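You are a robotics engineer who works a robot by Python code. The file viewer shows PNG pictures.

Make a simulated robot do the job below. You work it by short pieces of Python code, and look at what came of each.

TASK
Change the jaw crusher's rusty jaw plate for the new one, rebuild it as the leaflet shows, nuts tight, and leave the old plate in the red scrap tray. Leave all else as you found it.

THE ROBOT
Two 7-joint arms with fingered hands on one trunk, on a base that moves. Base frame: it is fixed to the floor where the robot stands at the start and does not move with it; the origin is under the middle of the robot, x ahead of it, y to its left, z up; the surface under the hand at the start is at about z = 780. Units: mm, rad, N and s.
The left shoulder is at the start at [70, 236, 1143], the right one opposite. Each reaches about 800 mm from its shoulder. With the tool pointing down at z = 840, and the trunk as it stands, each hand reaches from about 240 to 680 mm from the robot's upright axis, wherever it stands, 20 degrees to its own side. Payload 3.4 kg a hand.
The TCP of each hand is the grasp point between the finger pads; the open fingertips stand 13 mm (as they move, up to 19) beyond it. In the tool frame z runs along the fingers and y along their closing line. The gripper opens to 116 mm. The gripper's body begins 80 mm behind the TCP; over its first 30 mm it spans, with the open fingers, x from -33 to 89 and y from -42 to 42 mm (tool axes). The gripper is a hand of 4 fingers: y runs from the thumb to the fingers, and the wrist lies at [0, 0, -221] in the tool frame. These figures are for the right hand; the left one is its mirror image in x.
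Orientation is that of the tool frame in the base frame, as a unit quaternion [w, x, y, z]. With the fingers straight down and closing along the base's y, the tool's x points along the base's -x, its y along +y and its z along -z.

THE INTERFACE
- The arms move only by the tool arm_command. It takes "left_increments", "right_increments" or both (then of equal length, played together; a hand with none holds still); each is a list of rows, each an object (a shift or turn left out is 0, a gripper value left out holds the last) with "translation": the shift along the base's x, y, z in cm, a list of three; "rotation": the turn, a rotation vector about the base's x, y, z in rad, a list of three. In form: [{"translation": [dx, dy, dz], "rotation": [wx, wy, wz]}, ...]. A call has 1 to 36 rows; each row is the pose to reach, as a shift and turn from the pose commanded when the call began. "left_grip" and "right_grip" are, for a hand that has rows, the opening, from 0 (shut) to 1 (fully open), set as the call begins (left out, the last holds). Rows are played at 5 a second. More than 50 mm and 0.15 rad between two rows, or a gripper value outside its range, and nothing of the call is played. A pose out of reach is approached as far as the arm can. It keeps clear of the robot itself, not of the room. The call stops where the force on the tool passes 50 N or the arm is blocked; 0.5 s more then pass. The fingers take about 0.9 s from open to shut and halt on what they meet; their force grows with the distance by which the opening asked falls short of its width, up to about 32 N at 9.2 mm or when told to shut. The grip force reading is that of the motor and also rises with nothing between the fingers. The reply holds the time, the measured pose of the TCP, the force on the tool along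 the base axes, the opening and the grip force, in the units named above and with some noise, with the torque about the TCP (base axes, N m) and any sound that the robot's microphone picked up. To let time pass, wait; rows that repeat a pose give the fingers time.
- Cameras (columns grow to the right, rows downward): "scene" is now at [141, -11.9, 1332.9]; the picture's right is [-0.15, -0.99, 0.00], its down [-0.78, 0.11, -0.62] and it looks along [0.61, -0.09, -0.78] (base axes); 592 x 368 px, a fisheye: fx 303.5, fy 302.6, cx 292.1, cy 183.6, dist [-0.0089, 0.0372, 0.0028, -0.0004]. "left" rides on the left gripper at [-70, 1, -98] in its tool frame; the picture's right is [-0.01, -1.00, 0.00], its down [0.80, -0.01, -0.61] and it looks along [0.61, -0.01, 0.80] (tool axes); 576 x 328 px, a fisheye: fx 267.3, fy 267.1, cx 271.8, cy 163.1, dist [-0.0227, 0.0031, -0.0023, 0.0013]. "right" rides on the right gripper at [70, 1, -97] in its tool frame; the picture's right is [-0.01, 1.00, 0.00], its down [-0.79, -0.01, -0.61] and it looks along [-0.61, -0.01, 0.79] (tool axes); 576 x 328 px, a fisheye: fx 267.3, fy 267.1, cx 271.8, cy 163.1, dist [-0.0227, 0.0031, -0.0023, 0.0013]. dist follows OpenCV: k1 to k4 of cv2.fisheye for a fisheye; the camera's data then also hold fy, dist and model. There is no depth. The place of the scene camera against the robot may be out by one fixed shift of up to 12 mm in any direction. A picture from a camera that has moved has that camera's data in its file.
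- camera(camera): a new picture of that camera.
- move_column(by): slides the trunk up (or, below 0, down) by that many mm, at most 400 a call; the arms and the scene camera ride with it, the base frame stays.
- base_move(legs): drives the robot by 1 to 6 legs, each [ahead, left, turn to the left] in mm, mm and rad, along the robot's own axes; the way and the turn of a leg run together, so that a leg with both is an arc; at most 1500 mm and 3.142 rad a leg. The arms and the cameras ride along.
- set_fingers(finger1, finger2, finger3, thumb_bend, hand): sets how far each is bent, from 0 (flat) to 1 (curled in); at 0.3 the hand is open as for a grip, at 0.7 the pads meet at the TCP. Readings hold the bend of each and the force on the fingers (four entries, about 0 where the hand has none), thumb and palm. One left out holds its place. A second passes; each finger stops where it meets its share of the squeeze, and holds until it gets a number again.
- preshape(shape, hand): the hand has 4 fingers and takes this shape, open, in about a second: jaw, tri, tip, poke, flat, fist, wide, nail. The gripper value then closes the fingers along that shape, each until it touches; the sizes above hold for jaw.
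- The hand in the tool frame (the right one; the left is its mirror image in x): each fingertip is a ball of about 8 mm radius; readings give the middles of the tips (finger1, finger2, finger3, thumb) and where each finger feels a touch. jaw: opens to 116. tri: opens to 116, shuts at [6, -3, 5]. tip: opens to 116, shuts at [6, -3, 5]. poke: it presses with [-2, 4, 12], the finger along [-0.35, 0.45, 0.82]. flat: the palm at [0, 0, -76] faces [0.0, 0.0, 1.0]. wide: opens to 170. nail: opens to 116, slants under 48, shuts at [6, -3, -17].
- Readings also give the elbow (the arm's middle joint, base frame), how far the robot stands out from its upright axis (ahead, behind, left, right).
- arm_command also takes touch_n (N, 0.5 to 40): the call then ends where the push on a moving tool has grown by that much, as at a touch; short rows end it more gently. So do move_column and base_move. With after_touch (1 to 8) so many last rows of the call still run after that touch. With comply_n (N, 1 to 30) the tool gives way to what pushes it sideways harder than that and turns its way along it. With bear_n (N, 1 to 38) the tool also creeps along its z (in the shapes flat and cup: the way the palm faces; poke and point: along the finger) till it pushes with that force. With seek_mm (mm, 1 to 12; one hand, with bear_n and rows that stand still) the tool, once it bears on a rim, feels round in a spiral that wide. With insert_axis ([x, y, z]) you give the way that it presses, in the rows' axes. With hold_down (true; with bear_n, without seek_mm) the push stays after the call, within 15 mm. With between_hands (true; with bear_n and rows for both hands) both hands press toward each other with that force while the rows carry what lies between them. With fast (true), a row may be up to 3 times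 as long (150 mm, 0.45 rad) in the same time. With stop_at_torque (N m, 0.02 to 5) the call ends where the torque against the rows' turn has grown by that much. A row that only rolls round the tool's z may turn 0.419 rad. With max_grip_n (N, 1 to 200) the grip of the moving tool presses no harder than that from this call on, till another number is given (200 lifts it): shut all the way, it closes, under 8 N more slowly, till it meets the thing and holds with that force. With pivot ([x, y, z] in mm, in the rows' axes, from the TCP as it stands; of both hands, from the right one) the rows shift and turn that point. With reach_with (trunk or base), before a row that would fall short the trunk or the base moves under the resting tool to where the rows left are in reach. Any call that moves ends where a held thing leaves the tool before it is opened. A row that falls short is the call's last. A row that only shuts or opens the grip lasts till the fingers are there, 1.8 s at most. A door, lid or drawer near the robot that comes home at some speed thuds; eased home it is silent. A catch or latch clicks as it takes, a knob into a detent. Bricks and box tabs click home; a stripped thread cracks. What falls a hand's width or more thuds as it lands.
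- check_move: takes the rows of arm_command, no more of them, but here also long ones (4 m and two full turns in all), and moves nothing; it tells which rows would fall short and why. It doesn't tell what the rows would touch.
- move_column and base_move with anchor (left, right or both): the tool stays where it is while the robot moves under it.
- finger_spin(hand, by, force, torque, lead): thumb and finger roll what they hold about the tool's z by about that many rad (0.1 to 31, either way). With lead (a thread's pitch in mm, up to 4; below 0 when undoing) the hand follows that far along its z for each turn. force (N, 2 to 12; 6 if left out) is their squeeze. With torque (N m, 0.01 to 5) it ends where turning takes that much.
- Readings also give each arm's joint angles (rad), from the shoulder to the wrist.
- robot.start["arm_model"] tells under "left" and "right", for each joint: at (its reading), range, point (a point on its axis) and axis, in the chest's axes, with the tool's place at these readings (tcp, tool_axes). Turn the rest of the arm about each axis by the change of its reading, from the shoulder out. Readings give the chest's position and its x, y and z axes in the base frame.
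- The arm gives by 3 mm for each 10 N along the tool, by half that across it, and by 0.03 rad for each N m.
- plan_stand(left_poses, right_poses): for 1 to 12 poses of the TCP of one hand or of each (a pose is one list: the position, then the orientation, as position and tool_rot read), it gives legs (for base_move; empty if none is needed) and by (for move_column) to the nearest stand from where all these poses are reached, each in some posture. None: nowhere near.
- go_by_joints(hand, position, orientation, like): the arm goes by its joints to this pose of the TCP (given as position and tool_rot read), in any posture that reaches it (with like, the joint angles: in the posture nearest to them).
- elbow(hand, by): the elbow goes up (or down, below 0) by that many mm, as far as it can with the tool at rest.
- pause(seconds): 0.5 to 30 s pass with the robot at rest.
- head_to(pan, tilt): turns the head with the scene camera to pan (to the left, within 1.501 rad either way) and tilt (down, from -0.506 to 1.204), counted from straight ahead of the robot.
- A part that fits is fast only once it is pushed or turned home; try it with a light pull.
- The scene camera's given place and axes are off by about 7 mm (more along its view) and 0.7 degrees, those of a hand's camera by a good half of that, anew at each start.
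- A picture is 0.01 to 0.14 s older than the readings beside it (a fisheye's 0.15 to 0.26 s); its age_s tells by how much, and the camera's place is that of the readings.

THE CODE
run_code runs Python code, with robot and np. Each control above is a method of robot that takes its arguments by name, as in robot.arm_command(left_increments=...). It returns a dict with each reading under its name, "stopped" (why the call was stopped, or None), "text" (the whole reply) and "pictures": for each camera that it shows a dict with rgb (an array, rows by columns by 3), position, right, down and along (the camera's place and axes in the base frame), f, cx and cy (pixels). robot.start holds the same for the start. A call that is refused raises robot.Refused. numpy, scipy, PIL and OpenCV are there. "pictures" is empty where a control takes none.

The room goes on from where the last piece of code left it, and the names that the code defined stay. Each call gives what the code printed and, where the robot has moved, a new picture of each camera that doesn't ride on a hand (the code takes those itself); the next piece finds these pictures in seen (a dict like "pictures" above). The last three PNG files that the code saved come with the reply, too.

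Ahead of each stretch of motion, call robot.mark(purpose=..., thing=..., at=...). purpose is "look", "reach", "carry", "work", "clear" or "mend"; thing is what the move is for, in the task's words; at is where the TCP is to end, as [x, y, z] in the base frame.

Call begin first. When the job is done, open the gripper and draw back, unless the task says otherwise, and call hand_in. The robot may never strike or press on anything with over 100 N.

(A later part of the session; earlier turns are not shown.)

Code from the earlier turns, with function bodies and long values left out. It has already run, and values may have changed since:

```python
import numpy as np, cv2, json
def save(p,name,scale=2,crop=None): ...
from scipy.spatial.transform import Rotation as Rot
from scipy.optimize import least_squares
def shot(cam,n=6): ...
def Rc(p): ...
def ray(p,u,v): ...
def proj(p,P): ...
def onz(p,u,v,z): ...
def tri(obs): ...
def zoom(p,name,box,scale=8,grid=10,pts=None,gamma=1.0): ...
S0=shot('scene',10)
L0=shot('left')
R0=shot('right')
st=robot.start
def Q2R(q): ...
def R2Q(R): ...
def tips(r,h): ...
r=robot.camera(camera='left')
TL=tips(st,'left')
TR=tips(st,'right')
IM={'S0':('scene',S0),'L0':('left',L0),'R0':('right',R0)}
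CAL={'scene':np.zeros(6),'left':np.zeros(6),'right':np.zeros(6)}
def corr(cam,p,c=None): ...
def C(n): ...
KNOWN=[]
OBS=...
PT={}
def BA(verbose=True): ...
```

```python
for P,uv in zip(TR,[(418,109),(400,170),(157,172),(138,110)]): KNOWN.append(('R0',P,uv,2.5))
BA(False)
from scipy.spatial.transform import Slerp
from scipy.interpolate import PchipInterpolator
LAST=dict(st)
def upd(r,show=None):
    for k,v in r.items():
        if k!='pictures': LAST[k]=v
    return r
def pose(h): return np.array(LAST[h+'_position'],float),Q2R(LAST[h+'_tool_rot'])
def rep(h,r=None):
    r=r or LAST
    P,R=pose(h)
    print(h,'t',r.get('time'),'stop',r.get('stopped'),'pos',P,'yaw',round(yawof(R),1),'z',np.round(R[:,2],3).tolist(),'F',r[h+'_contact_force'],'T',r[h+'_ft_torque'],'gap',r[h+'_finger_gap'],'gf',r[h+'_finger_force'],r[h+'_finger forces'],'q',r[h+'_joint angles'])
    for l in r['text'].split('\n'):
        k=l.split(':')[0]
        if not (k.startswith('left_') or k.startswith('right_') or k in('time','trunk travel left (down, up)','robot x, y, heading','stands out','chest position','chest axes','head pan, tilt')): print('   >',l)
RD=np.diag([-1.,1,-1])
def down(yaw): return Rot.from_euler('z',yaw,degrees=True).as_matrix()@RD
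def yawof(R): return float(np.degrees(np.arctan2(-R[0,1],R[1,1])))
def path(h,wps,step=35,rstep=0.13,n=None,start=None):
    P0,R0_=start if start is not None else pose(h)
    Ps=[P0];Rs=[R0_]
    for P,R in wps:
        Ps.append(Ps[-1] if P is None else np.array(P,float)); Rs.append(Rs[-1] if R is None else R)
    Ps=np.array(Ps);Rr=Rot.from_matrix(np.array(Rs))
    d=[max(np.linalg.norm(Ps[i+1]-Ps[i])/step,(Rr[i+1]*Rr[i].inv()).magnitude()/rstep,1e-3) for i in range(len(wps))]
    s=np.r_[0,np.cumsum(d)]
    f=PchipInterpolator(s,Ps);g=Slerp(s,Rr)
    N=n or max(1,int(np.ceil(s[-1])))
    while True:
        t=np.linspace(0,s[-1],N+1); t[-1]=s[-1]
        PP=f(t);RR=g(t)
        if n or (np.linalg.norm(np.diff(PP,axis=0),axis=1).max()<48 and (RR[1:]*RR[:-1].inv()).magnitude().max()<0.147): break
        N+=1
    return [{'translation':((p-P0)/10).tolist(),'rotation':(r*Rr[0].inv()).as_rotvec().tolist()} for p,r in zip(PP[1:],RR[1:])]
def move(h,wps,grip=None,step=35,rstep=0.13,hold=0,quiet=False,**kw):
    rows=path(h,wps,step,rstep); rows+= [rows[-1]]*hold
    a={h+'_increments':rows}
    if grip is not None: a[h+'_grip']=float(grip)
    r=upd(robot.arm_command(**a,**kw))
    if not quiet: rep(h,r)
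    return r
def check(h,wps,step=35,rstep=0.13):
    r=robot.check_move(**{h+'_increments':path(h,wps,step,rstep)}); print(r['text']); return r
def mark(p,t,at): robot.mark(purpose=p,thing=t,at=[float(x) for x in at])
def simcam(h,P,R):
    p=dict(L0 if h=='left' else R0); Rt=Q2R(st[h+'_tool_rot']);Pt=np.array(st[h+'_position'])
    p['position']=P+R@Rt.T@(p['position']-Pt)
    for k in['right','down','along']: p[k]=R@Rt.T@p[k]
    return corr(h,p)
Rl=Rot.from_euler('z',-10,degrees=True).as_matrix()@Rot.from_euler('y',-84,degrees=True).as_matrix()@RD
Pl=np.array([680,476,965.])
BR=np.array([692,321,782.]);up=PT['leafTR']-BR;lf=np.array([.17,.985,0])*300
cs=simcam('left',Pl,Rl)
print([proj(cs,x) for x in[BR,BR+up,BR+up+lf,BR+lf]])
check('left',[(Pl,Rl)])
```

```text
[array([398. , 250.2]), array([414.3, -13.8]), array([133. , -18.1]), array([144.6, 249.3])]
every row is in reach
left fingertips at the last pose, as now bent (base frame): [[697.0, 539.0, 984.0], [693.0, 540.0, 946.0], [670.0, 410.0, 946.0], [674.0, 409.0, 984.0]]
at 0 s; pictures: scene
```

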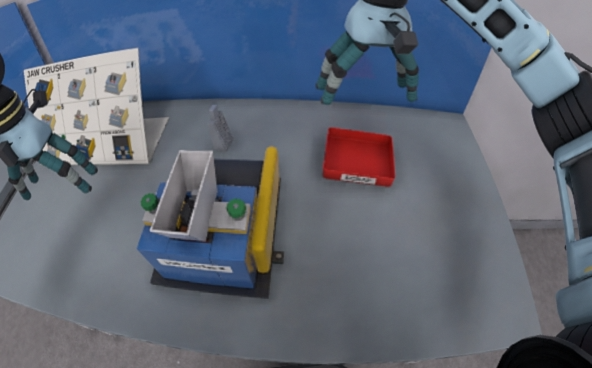

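```python
Rl=Rot.from_euler('z',-10,degrees=True).as_matrix()@Rot.from_euler('y',-86,degrees=True).as_matrix()@RD
Pl=np.array([695,473,965.])
mark('look','leaflet',Pl)
move('left',[(Pl,Rl)])
L1=shot('left',12);S1=shot('scene',8)
zoom(L1,'a.png',(100,0,440,290),4,grid=20)
zoom(L1,'b.png',(200,0,430,110),7,grid=20)
zoom(L1,'c.png',(130,90,430,270),5,grid=20)
```

```text
left t 3.0 stop None pos [693.8 473.9 964.7] yaw -10.1 z [0.982, -0.174, -0.074] F [0.0, 0.1, -0.7] T [-0.04, -0.03, 0.0] gap 115.9 gf 0.0 [0.0, 0.0, 0.0, 0.1, 0.0, 0.0] q [0.464, 0.84, -0.199, 1.154, 2.107, -0.377, 0.291]
   > left joints allow a turn about the tool's z of: [3.316, -3.142]
at 3 s; pictures: scene, a.png, b.png, c.png
```

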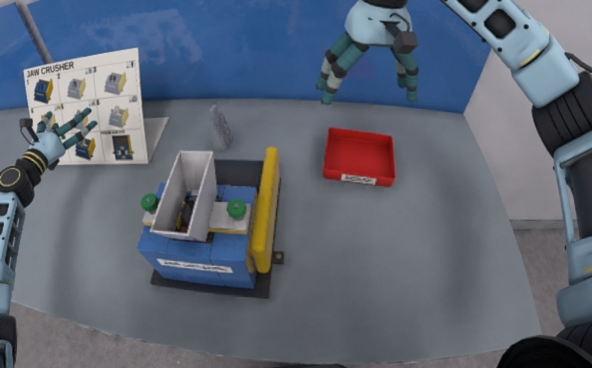

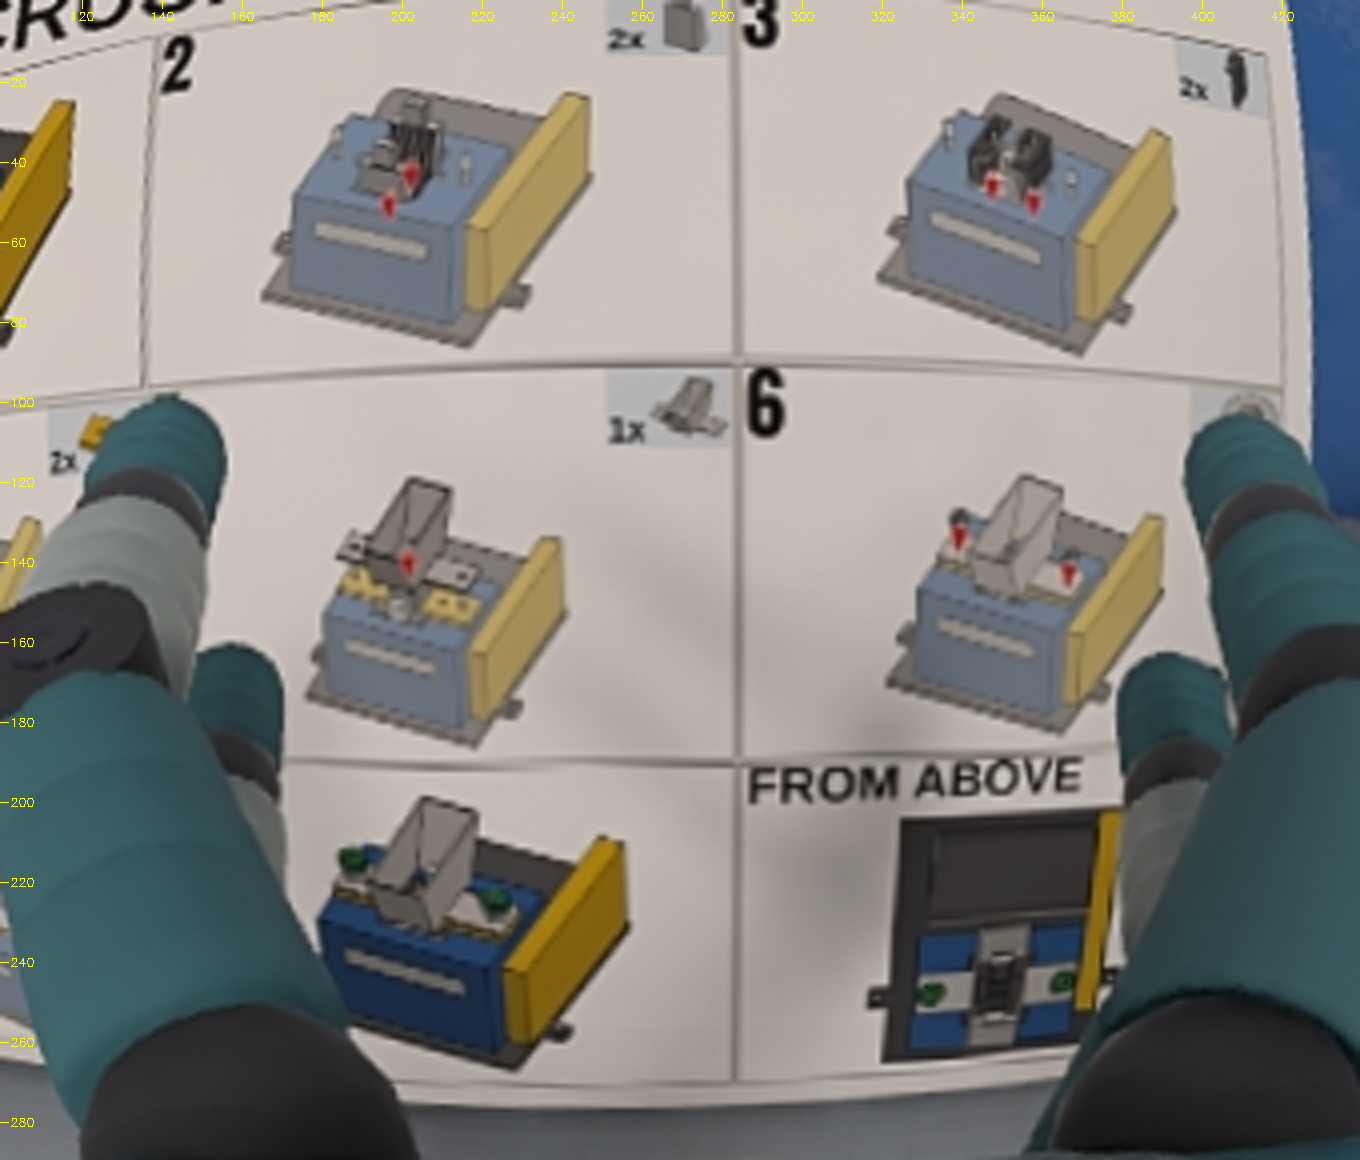

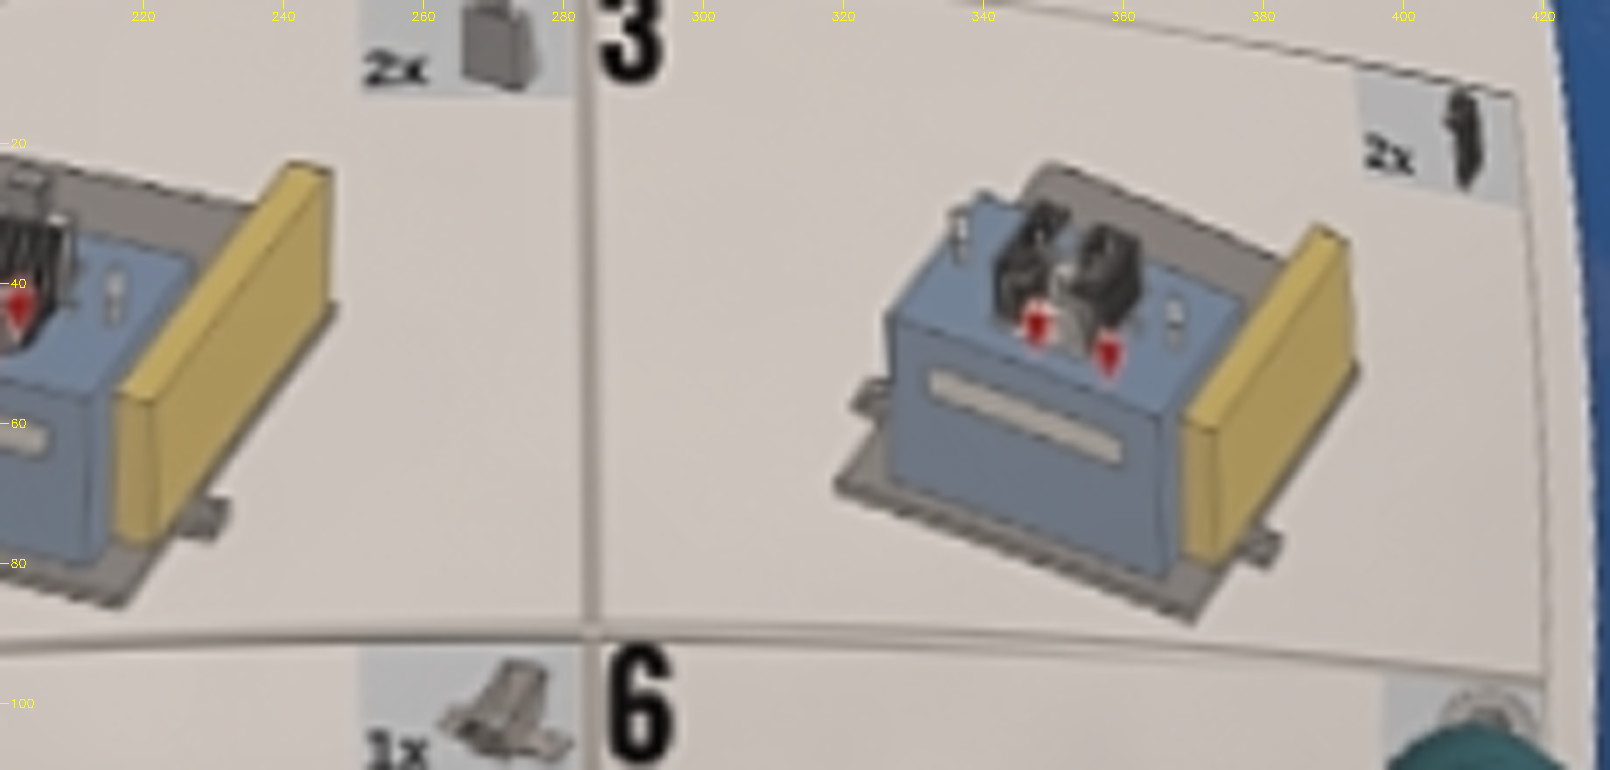

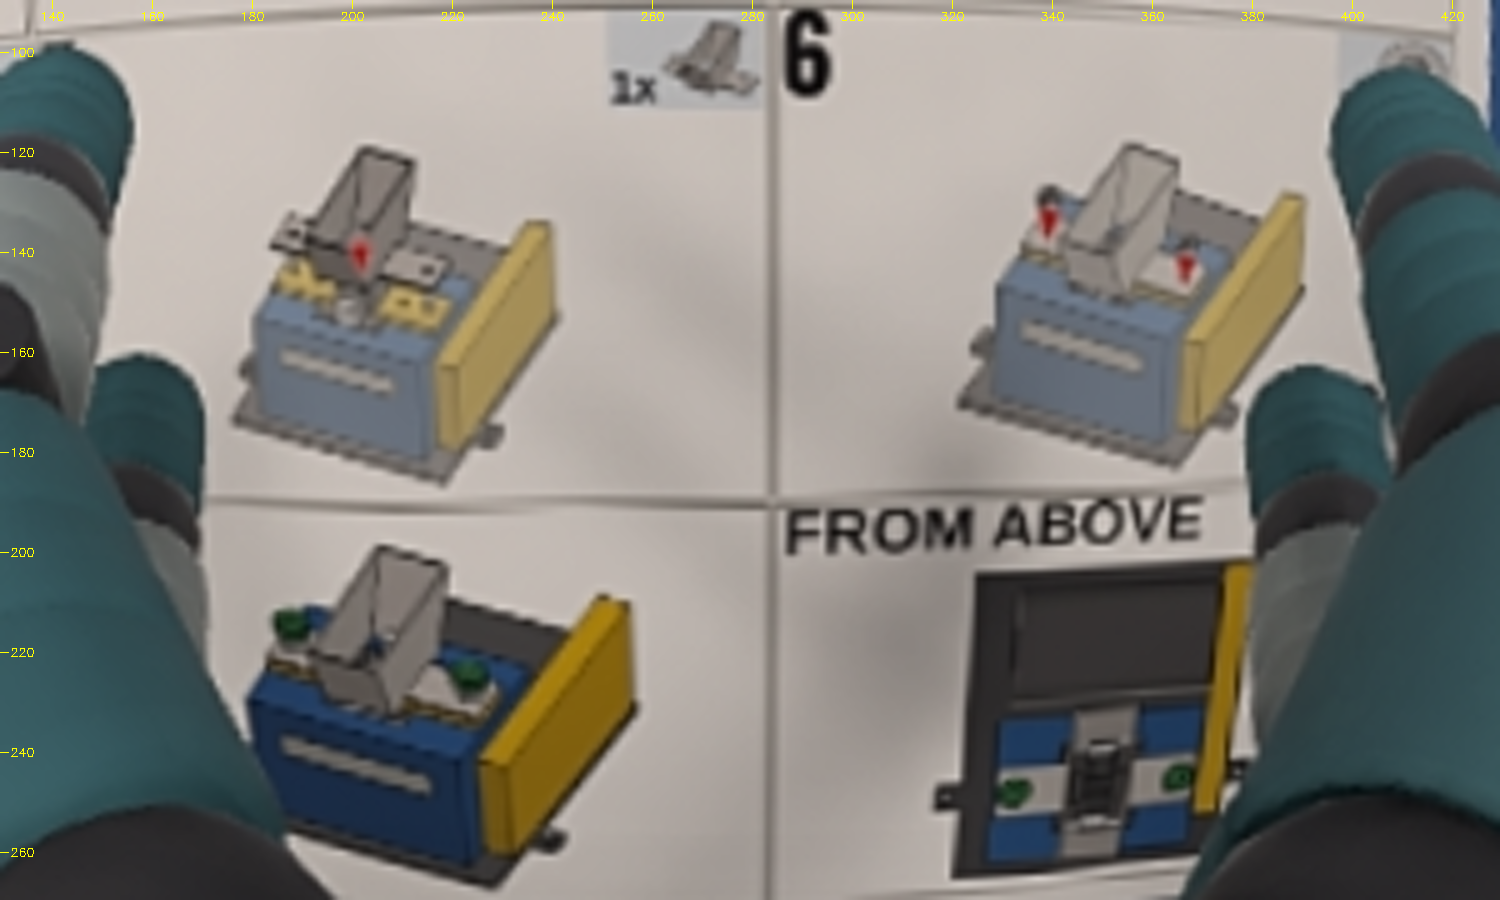

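```python
zoom(L1,'a.png',(160,10,260,95),12,grid=20)
zoom(L1,'b.png',(0,0,160,230),5,grid=20)
zoom(L1,'c.png',(0,0,576,328),2.5,grid=40)
```

```text
at 3 s; pictures: a.png, b.png, c.png
```

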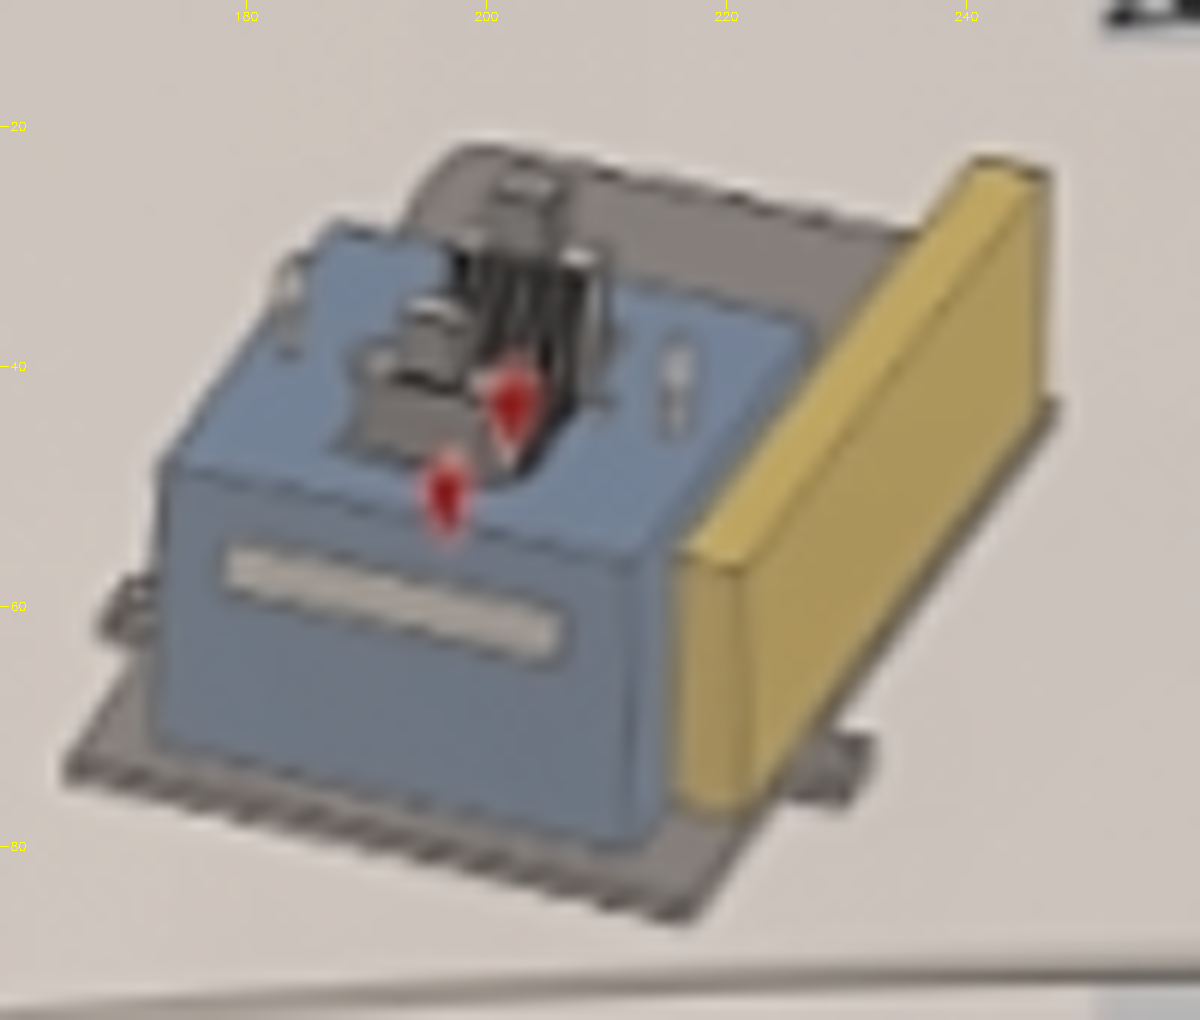

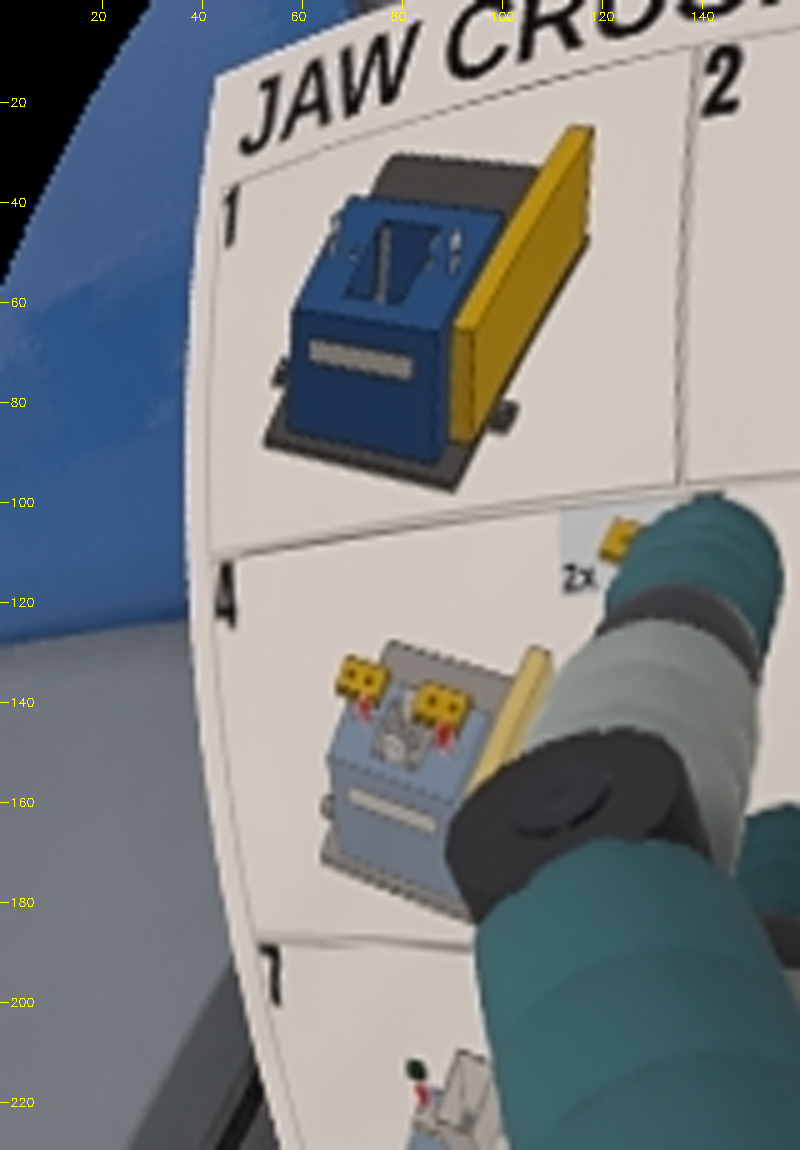

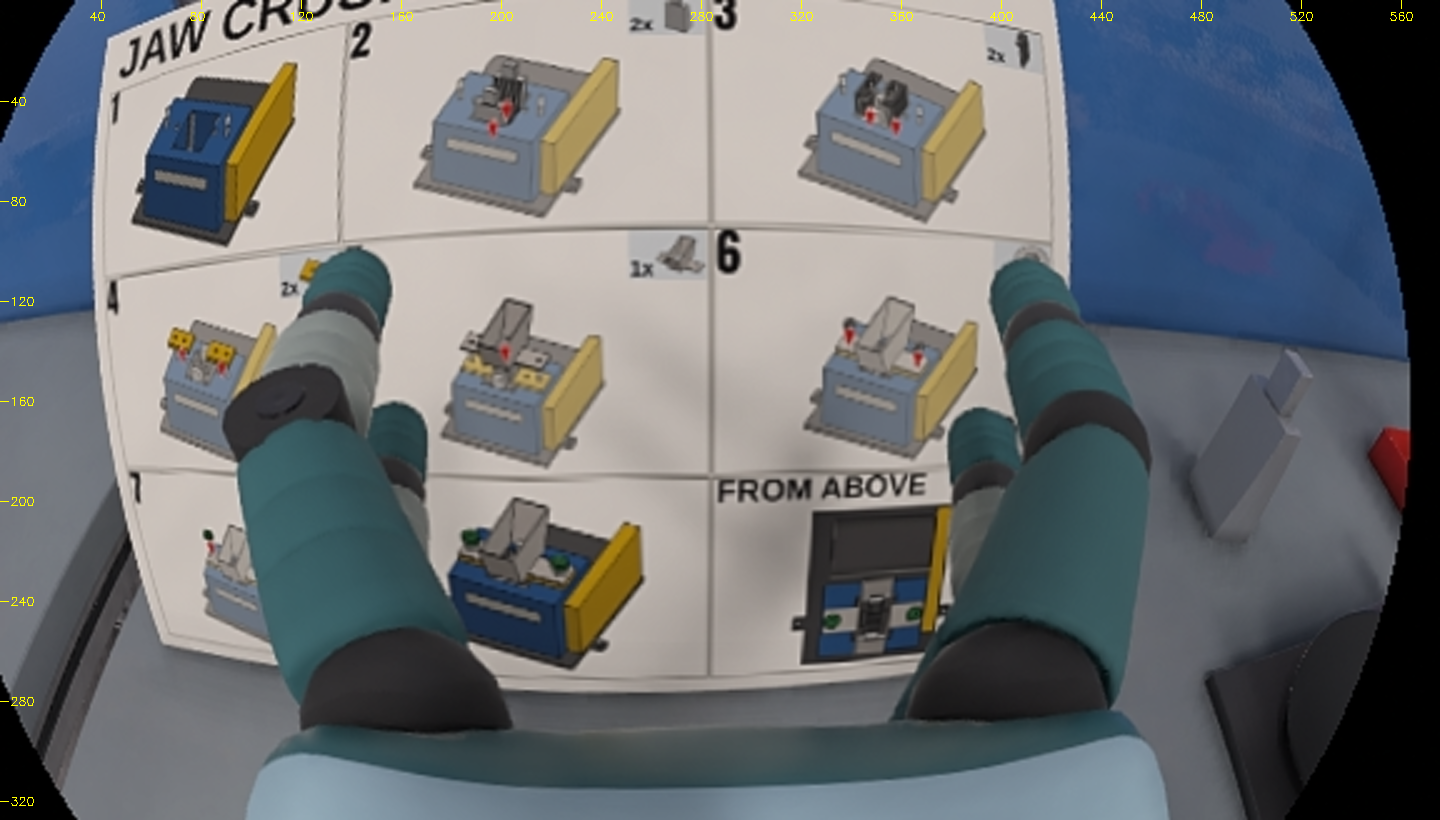

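```python
IM['L1']=('left',L1);IM['S1']=('scene',S1)
zoom(L1,'a.png',(465,125,576,328),6,grid=10,gamma=0.8)
zoom(S1,'b.png',(195,95,245,160),16,grid=5,gamma=0.8)
zoom(S1,'c.png',(10,40,160,175),7,grid=10,pts=proj(C('S1'),tips(LAST,'left')))
```

```text
at 3 s; pictures: a.png, b.png, c.png
```

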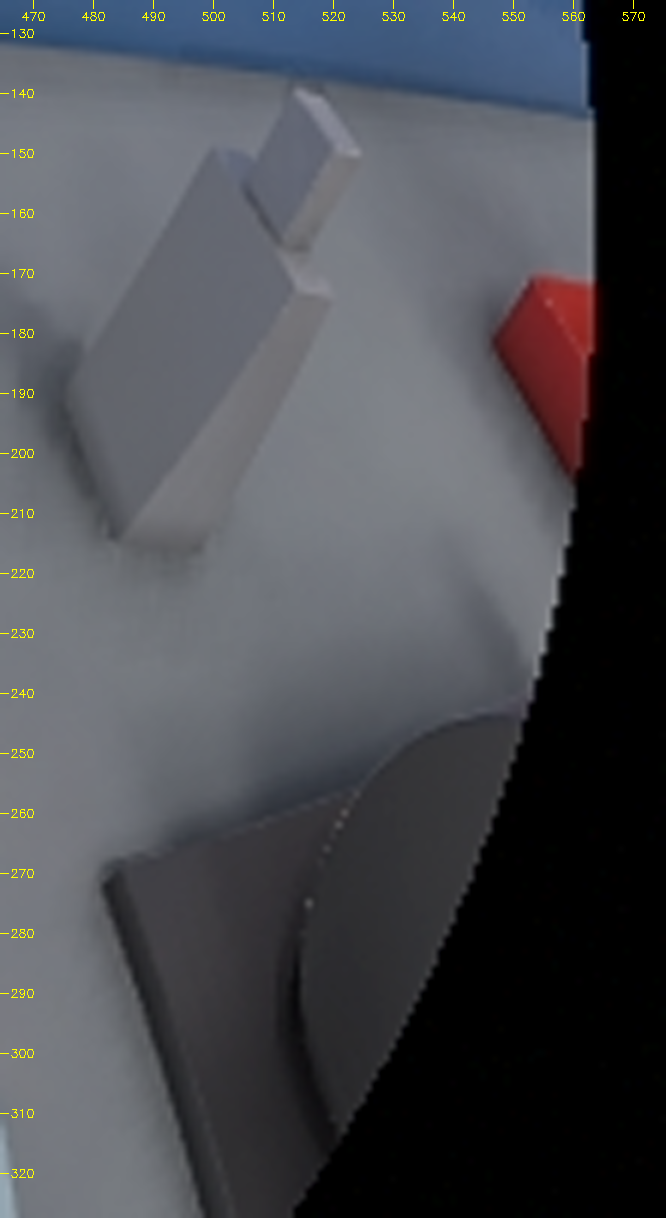

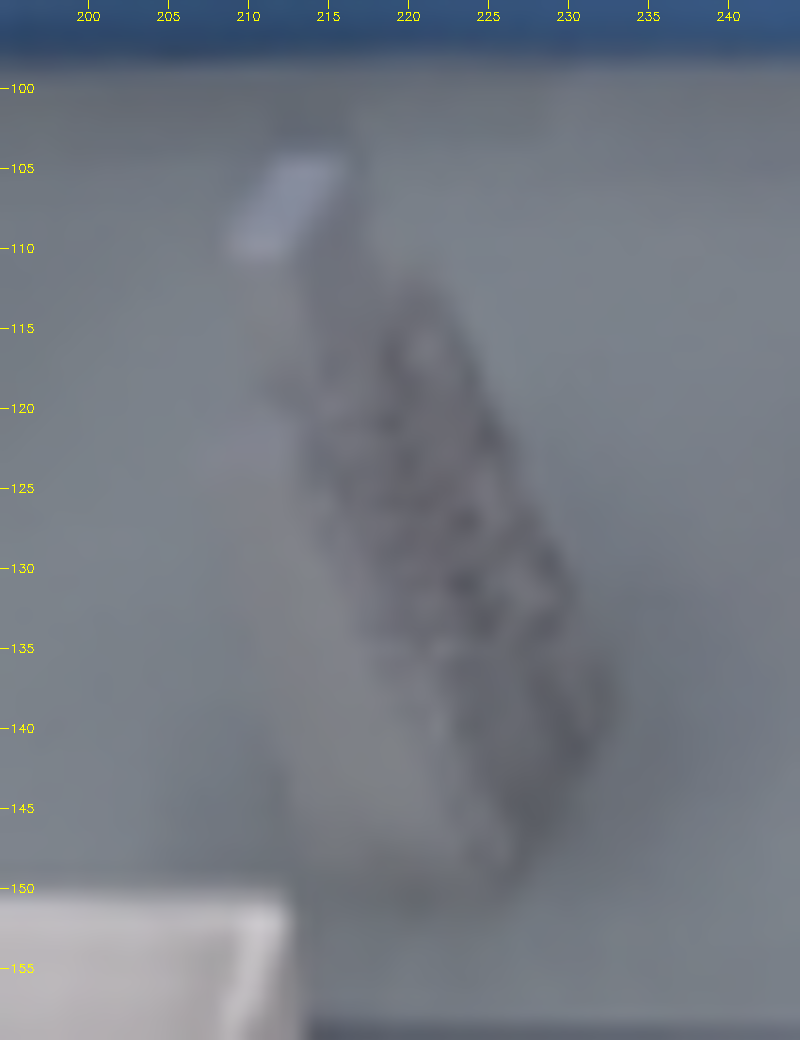

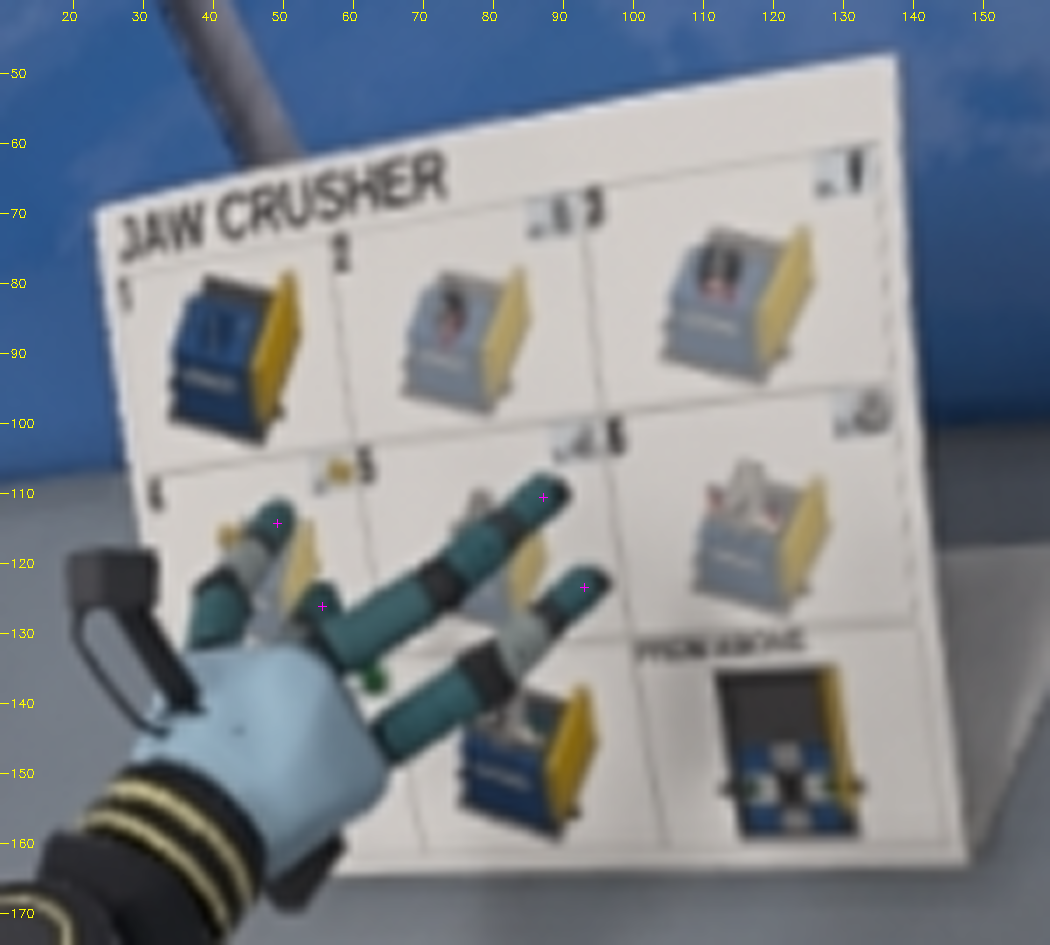

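```python
for P,uv in zip(tips(LAST,'left'),[(49,114),(55.5,125.7),(93,123.2),(87.5,110.3)]): KNOWN.append(('S1',P,uv,1.0))
OBS['tabFL']=[('S1',211.8,104.3),('L1',513.7,139)]
OBS['tabNL']=[('S1',208.5,110.5),('L1',520.7,150)]
OBS['tabNR']=[('S1',212.7,110.7),('L1',524.5,150)]
OBS['leafTL']=[('S1',23.3,69.3),('L1',42.7,15.3)]
OBS['g36']=[('S1',134.8,60),('L1',415.8,13.3)]
OBS['g2356']=[('S1',96,98.5),('L1',283.8,89.8)]
OBS['faTL']=[('S1',111.7,135.5),('L1',324.8,204.3),('R0',509,178.5)]
OBS['faBL']=[('S1',115.5,159),('L1',320,265),('R0',501.5,152.5)]
BA()
c=C('L1')
print('plate foot',onz(c,483.5,214.5,780),onz(c,475.5,190,780),onz(c,498,216.5,780),'baseFL',onz(c,483,268.5,786))
c=C('S0')
zn=PT['nutL'][2]
print('nutR',onz(c,235.3,205.5,zn))
print('blue',[onz(c,u,v,918) for u,v in[(136.5,248),(245,260),(255.5,186.5),(160,182)]])
print('flange',[onz(c,u,v,932) for u,v in[(142,220),(245,230),(249.5,203)]])
print('guard',[onz(c,u,v,930) for u,v in[(253,247),(262,248),(266,148),(276,148)]])
```

```text
scene [-16.    0.6   1.1] [-0.2 -0.7 -0.7]
left [-2.2  2.2 -4.6] [-0.1  0.2  0.1]
right [-3.6  2.2  1.2] [-0.2  0.1  0.2]
[]
nutL [430.5 202.6 962.5]
hopNL [348.6 170.8 999.4]
hopNR [338.4 115.3 999.6]
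hopFL [ 494.3  143.5 1000.3]
hopFR [ 483.5   86.8 1001.4]
blueNL [366.3 232.  918.7]
blueFL [502.2 206.5 918.2]
baseNL [356.4 263.6 785.2]
leafTR [ 837.1  295.  1046.5]
leafBR [688.9 319.5 786.7]
flFR [423.7  36.6 932.8]
tabFL [747.8 122.2 900.6]
tabNL [726.4 129.1 898.9]
tabNR [724.4 118.7 899.2]
leafTL [ 901.   713.1 1045.5]
g36 [ 822.9  306.8 1018.1]
g2356 [801.2 445.6 942. ]
faTL [743.7 415.9 853.1]
faBL [711.9 420.4 791.3]
plate foot [715.6 137.9 780. ] [764.  114.9 780. ] [701.4 106.6 780. ] baseFL [638.6 212.  786. ]
nutR [401.5  56.  962.5]
blue [array([366.5, 231.8, 918. ]), array([332. ,  50.6, 918. ]), array([468.2,  26.2, 918. ]), array([502.3, 206.2, 918. ])]
flange [array([411.4, 221.9, 932. ]), array([375.6,  46.5, 932. ]), array([424.9,  37. , 932. ])]
guard [array([346.4,  36.3, 930. ]), array([343.2,  23.1, 930. ]), array([547.6,   1.2, 930. ]), array([545. , -17.4, 930. ])]
at 3 s; pictures: none, as the robot has not moved
```

```python
YC=-11.0; CC=np.array([416,129.3])
def W(u,v,z):
    a=np.radians(YC); return np.array([CC[0]+u*np.cos(a)-v*np.sin(a),CC[1]+u*np.sin(a)+v*np.cos(a),z])
def UV(P):
    a=np.radians(YC); d=np.array(P[:2])-CC; return np.array([d[0]*np.cos(a)+d[1]*np.sin(a),-d[0]*np.sin(a)+d[1]*np.cos(a),P[2]])
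print([onz(C('S0'),u/3,v/3,780) for u,v in[(0,890),(400,1015),(900,1090),(1500,1055)]])
check('left',[(W(40,150,1040),Rot.from_euler('z',-75,degrees=True).as_matrix()@Rot.from_euler('y',-20,degrees=True).as_matrix()@RD),(W(0,80,1010),down(-101)),(W(0,75,955),None)])
check('right',[(W(0,-80,1010),down(79)),(W(0,-75,955),None)])
check('right',[(W(-35,0,1080),down(79)),(W(-35,0,925),None)])
check('right',[(np.array([735,122,980]),down(-20)),(np.array([735,122,890]),None)])
```

```text
[array([319.4, 697.4, 780. ]), array([243.1, 294.7, 780. ]), array([182.2, -13.7, 780. ]), array([ 105.9, -399.2,  780. ])]
every row is in reach
left fingertips at the last pose, as now bent (base frame): [[492.0, 170.0, 951.0], [499.0, 208.0, 951.0], [369.0, 233.0, 951.0], [362.0, 195.0, 951.0]]
every row is in reach
right fingertips at the last pose, as now bent (base frame): [[333.0, 49.0, 951.0], [340.0, 86.0, 951.0], [470.0, 61.0, 951.0], [462.0, 24.0, 950.0]]
every row is in reach
right fingertips at the last pose, as now bent (base frame): [[313.0, 129.0, 921.0], [320.0, 166.0, 921.0], [449.0, 141.0, 921.0], [442.0, 104.0, 920.0]]
right hand would fall short: row 4, 5, 6, 7, 8, 9, 10, 11, 12, 13, 14, 15, 16, 17 (row 4: the arm is stretched; short by 24.0 mm and 0.017 rad; no clear posture reaches the last pose from here; it does with the base 300.0 mm ahead and 0.0 to the left; with reach_with the robot looks for a place from which the rows are in reach)
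right fingertips at the last pose, as now bent (base frame): [[739.0, 190.0, 886.0], [775.0, 177.0, 886.0], [730.0, 53.0, 886.0], [694.0, 66.0, 885.0]]
at 3 s; pictures: scene
```

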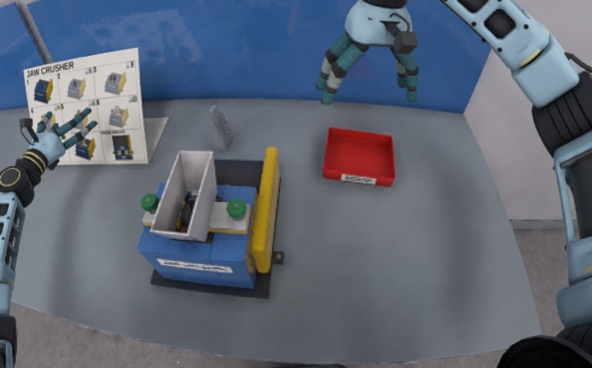

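```python
mark('reach','left nut',W(0,75,955))
r=upd(robot.preshape(shape='tip',hand='left')); print(r['left_fingertips'])
move('left',[(W(40,150,1040),Rot.from_euler('z',-75,degrees=True).as_matrix()@Rot.from_euler('y',-20,degrees=True).as_matrix()@RD),(W(0,81,1005),down(-101))],grip=0.45)
print(LAST['left_fingertips'])
L2=shot('left');S2=shot('scene');IM['L2']=('left',L2);IM['S2']=('scene',S2)
zoom(L2,'a.png',(0,0,576,328),2.5,grid=20,pts=proj(C('L2'),tips(LAST,'left')))
zoom(S2,'b.png',(90,100,300,305),5,grid=20)
```

```text
[[-19.1, 66.0, 4.9], [18.9, 66.3, 5.0], [18.3, -66.2, 5.0], [-19.1, -66.5, 5.0]]
left t 8.7 stop None pos [ 430.   207.3 1006.5] yaw -100.9 z [-0.004, -0.008, -1.0] F [-0.6, 0.4, -0.2] T [-0.02, -0.01, -0.01] gap 52.4 gf 0.2 [0.1, 0.1, 0.1, 0.0, 0.0, 0.0] q [1.471, 0.934, -1.168, 1.962, 1.646, -1.885, 0.841]
   > left joints allow a turn about the tool's z of: [3.84, -2.094]
[[-19.1, 34.1, 3.6], [19.1, 33.8, 3.5], [18.6, -34.2, 3.9], [-18.8, -34.4, 4.8]]
at 9 s; pictures: scene, a.png, b.png
```

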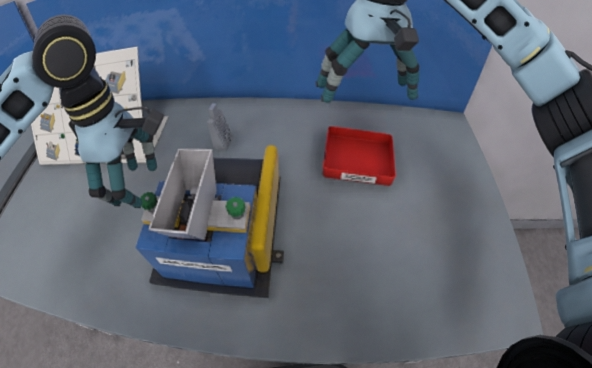

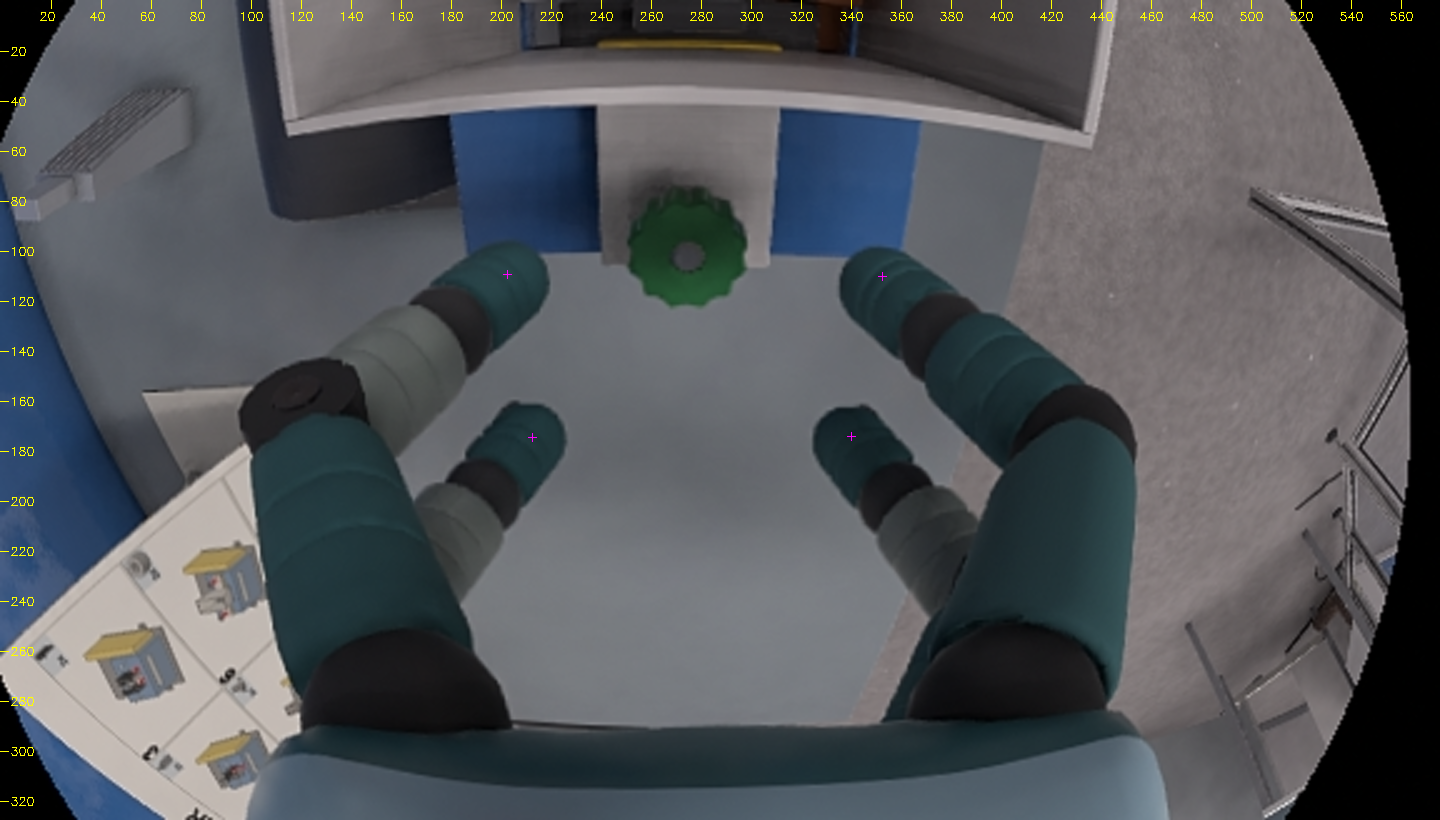

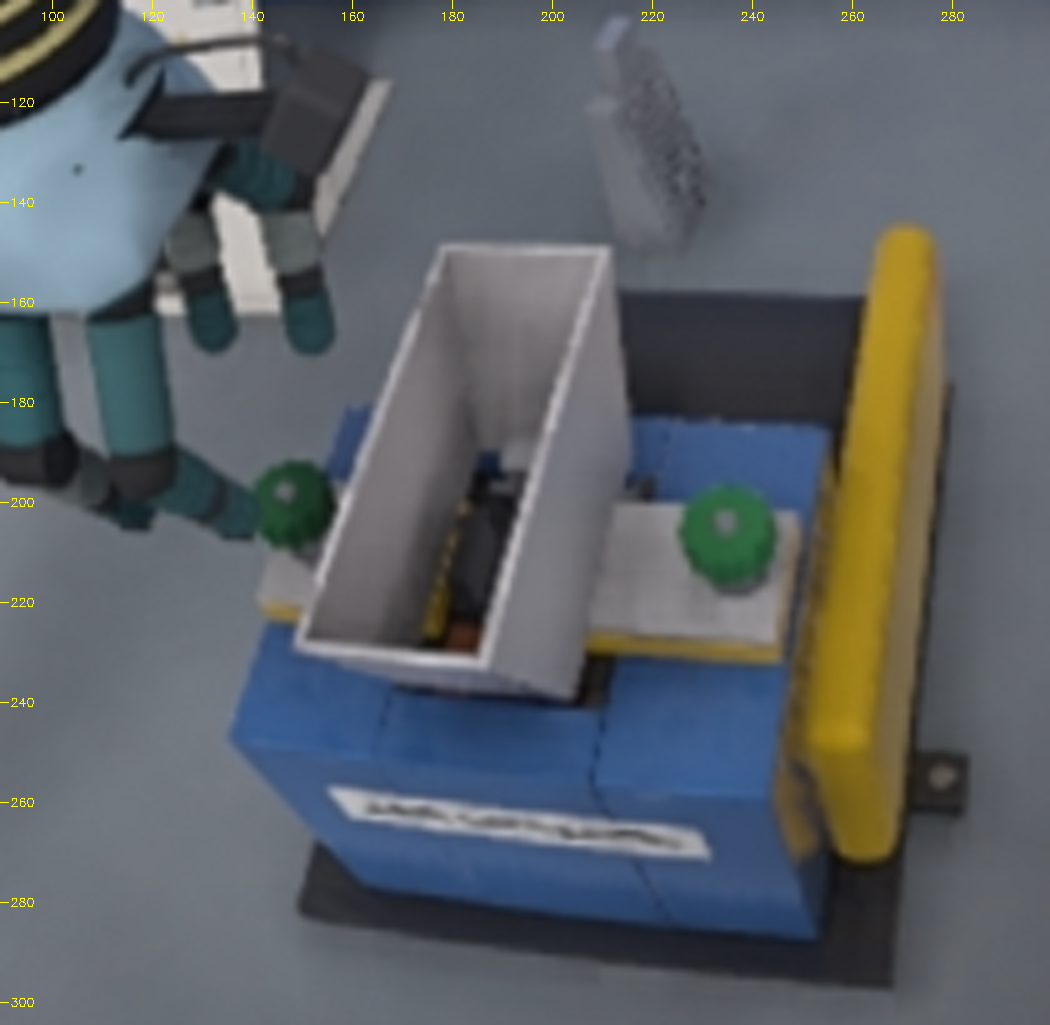

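```python
zoom(L2,'a.png',(170,0,380,135),7,grid=10,gamma=0.7)
zoom(L2,'b.png',(0,20,130,110),10,grid=10,gamma=0.8)
zoom(L0,'c.png',(415,70,495,160),12,grid=10,gamma=0.8)
```

```text
at 9 s; pictures: a.png, b.png, c.png
```

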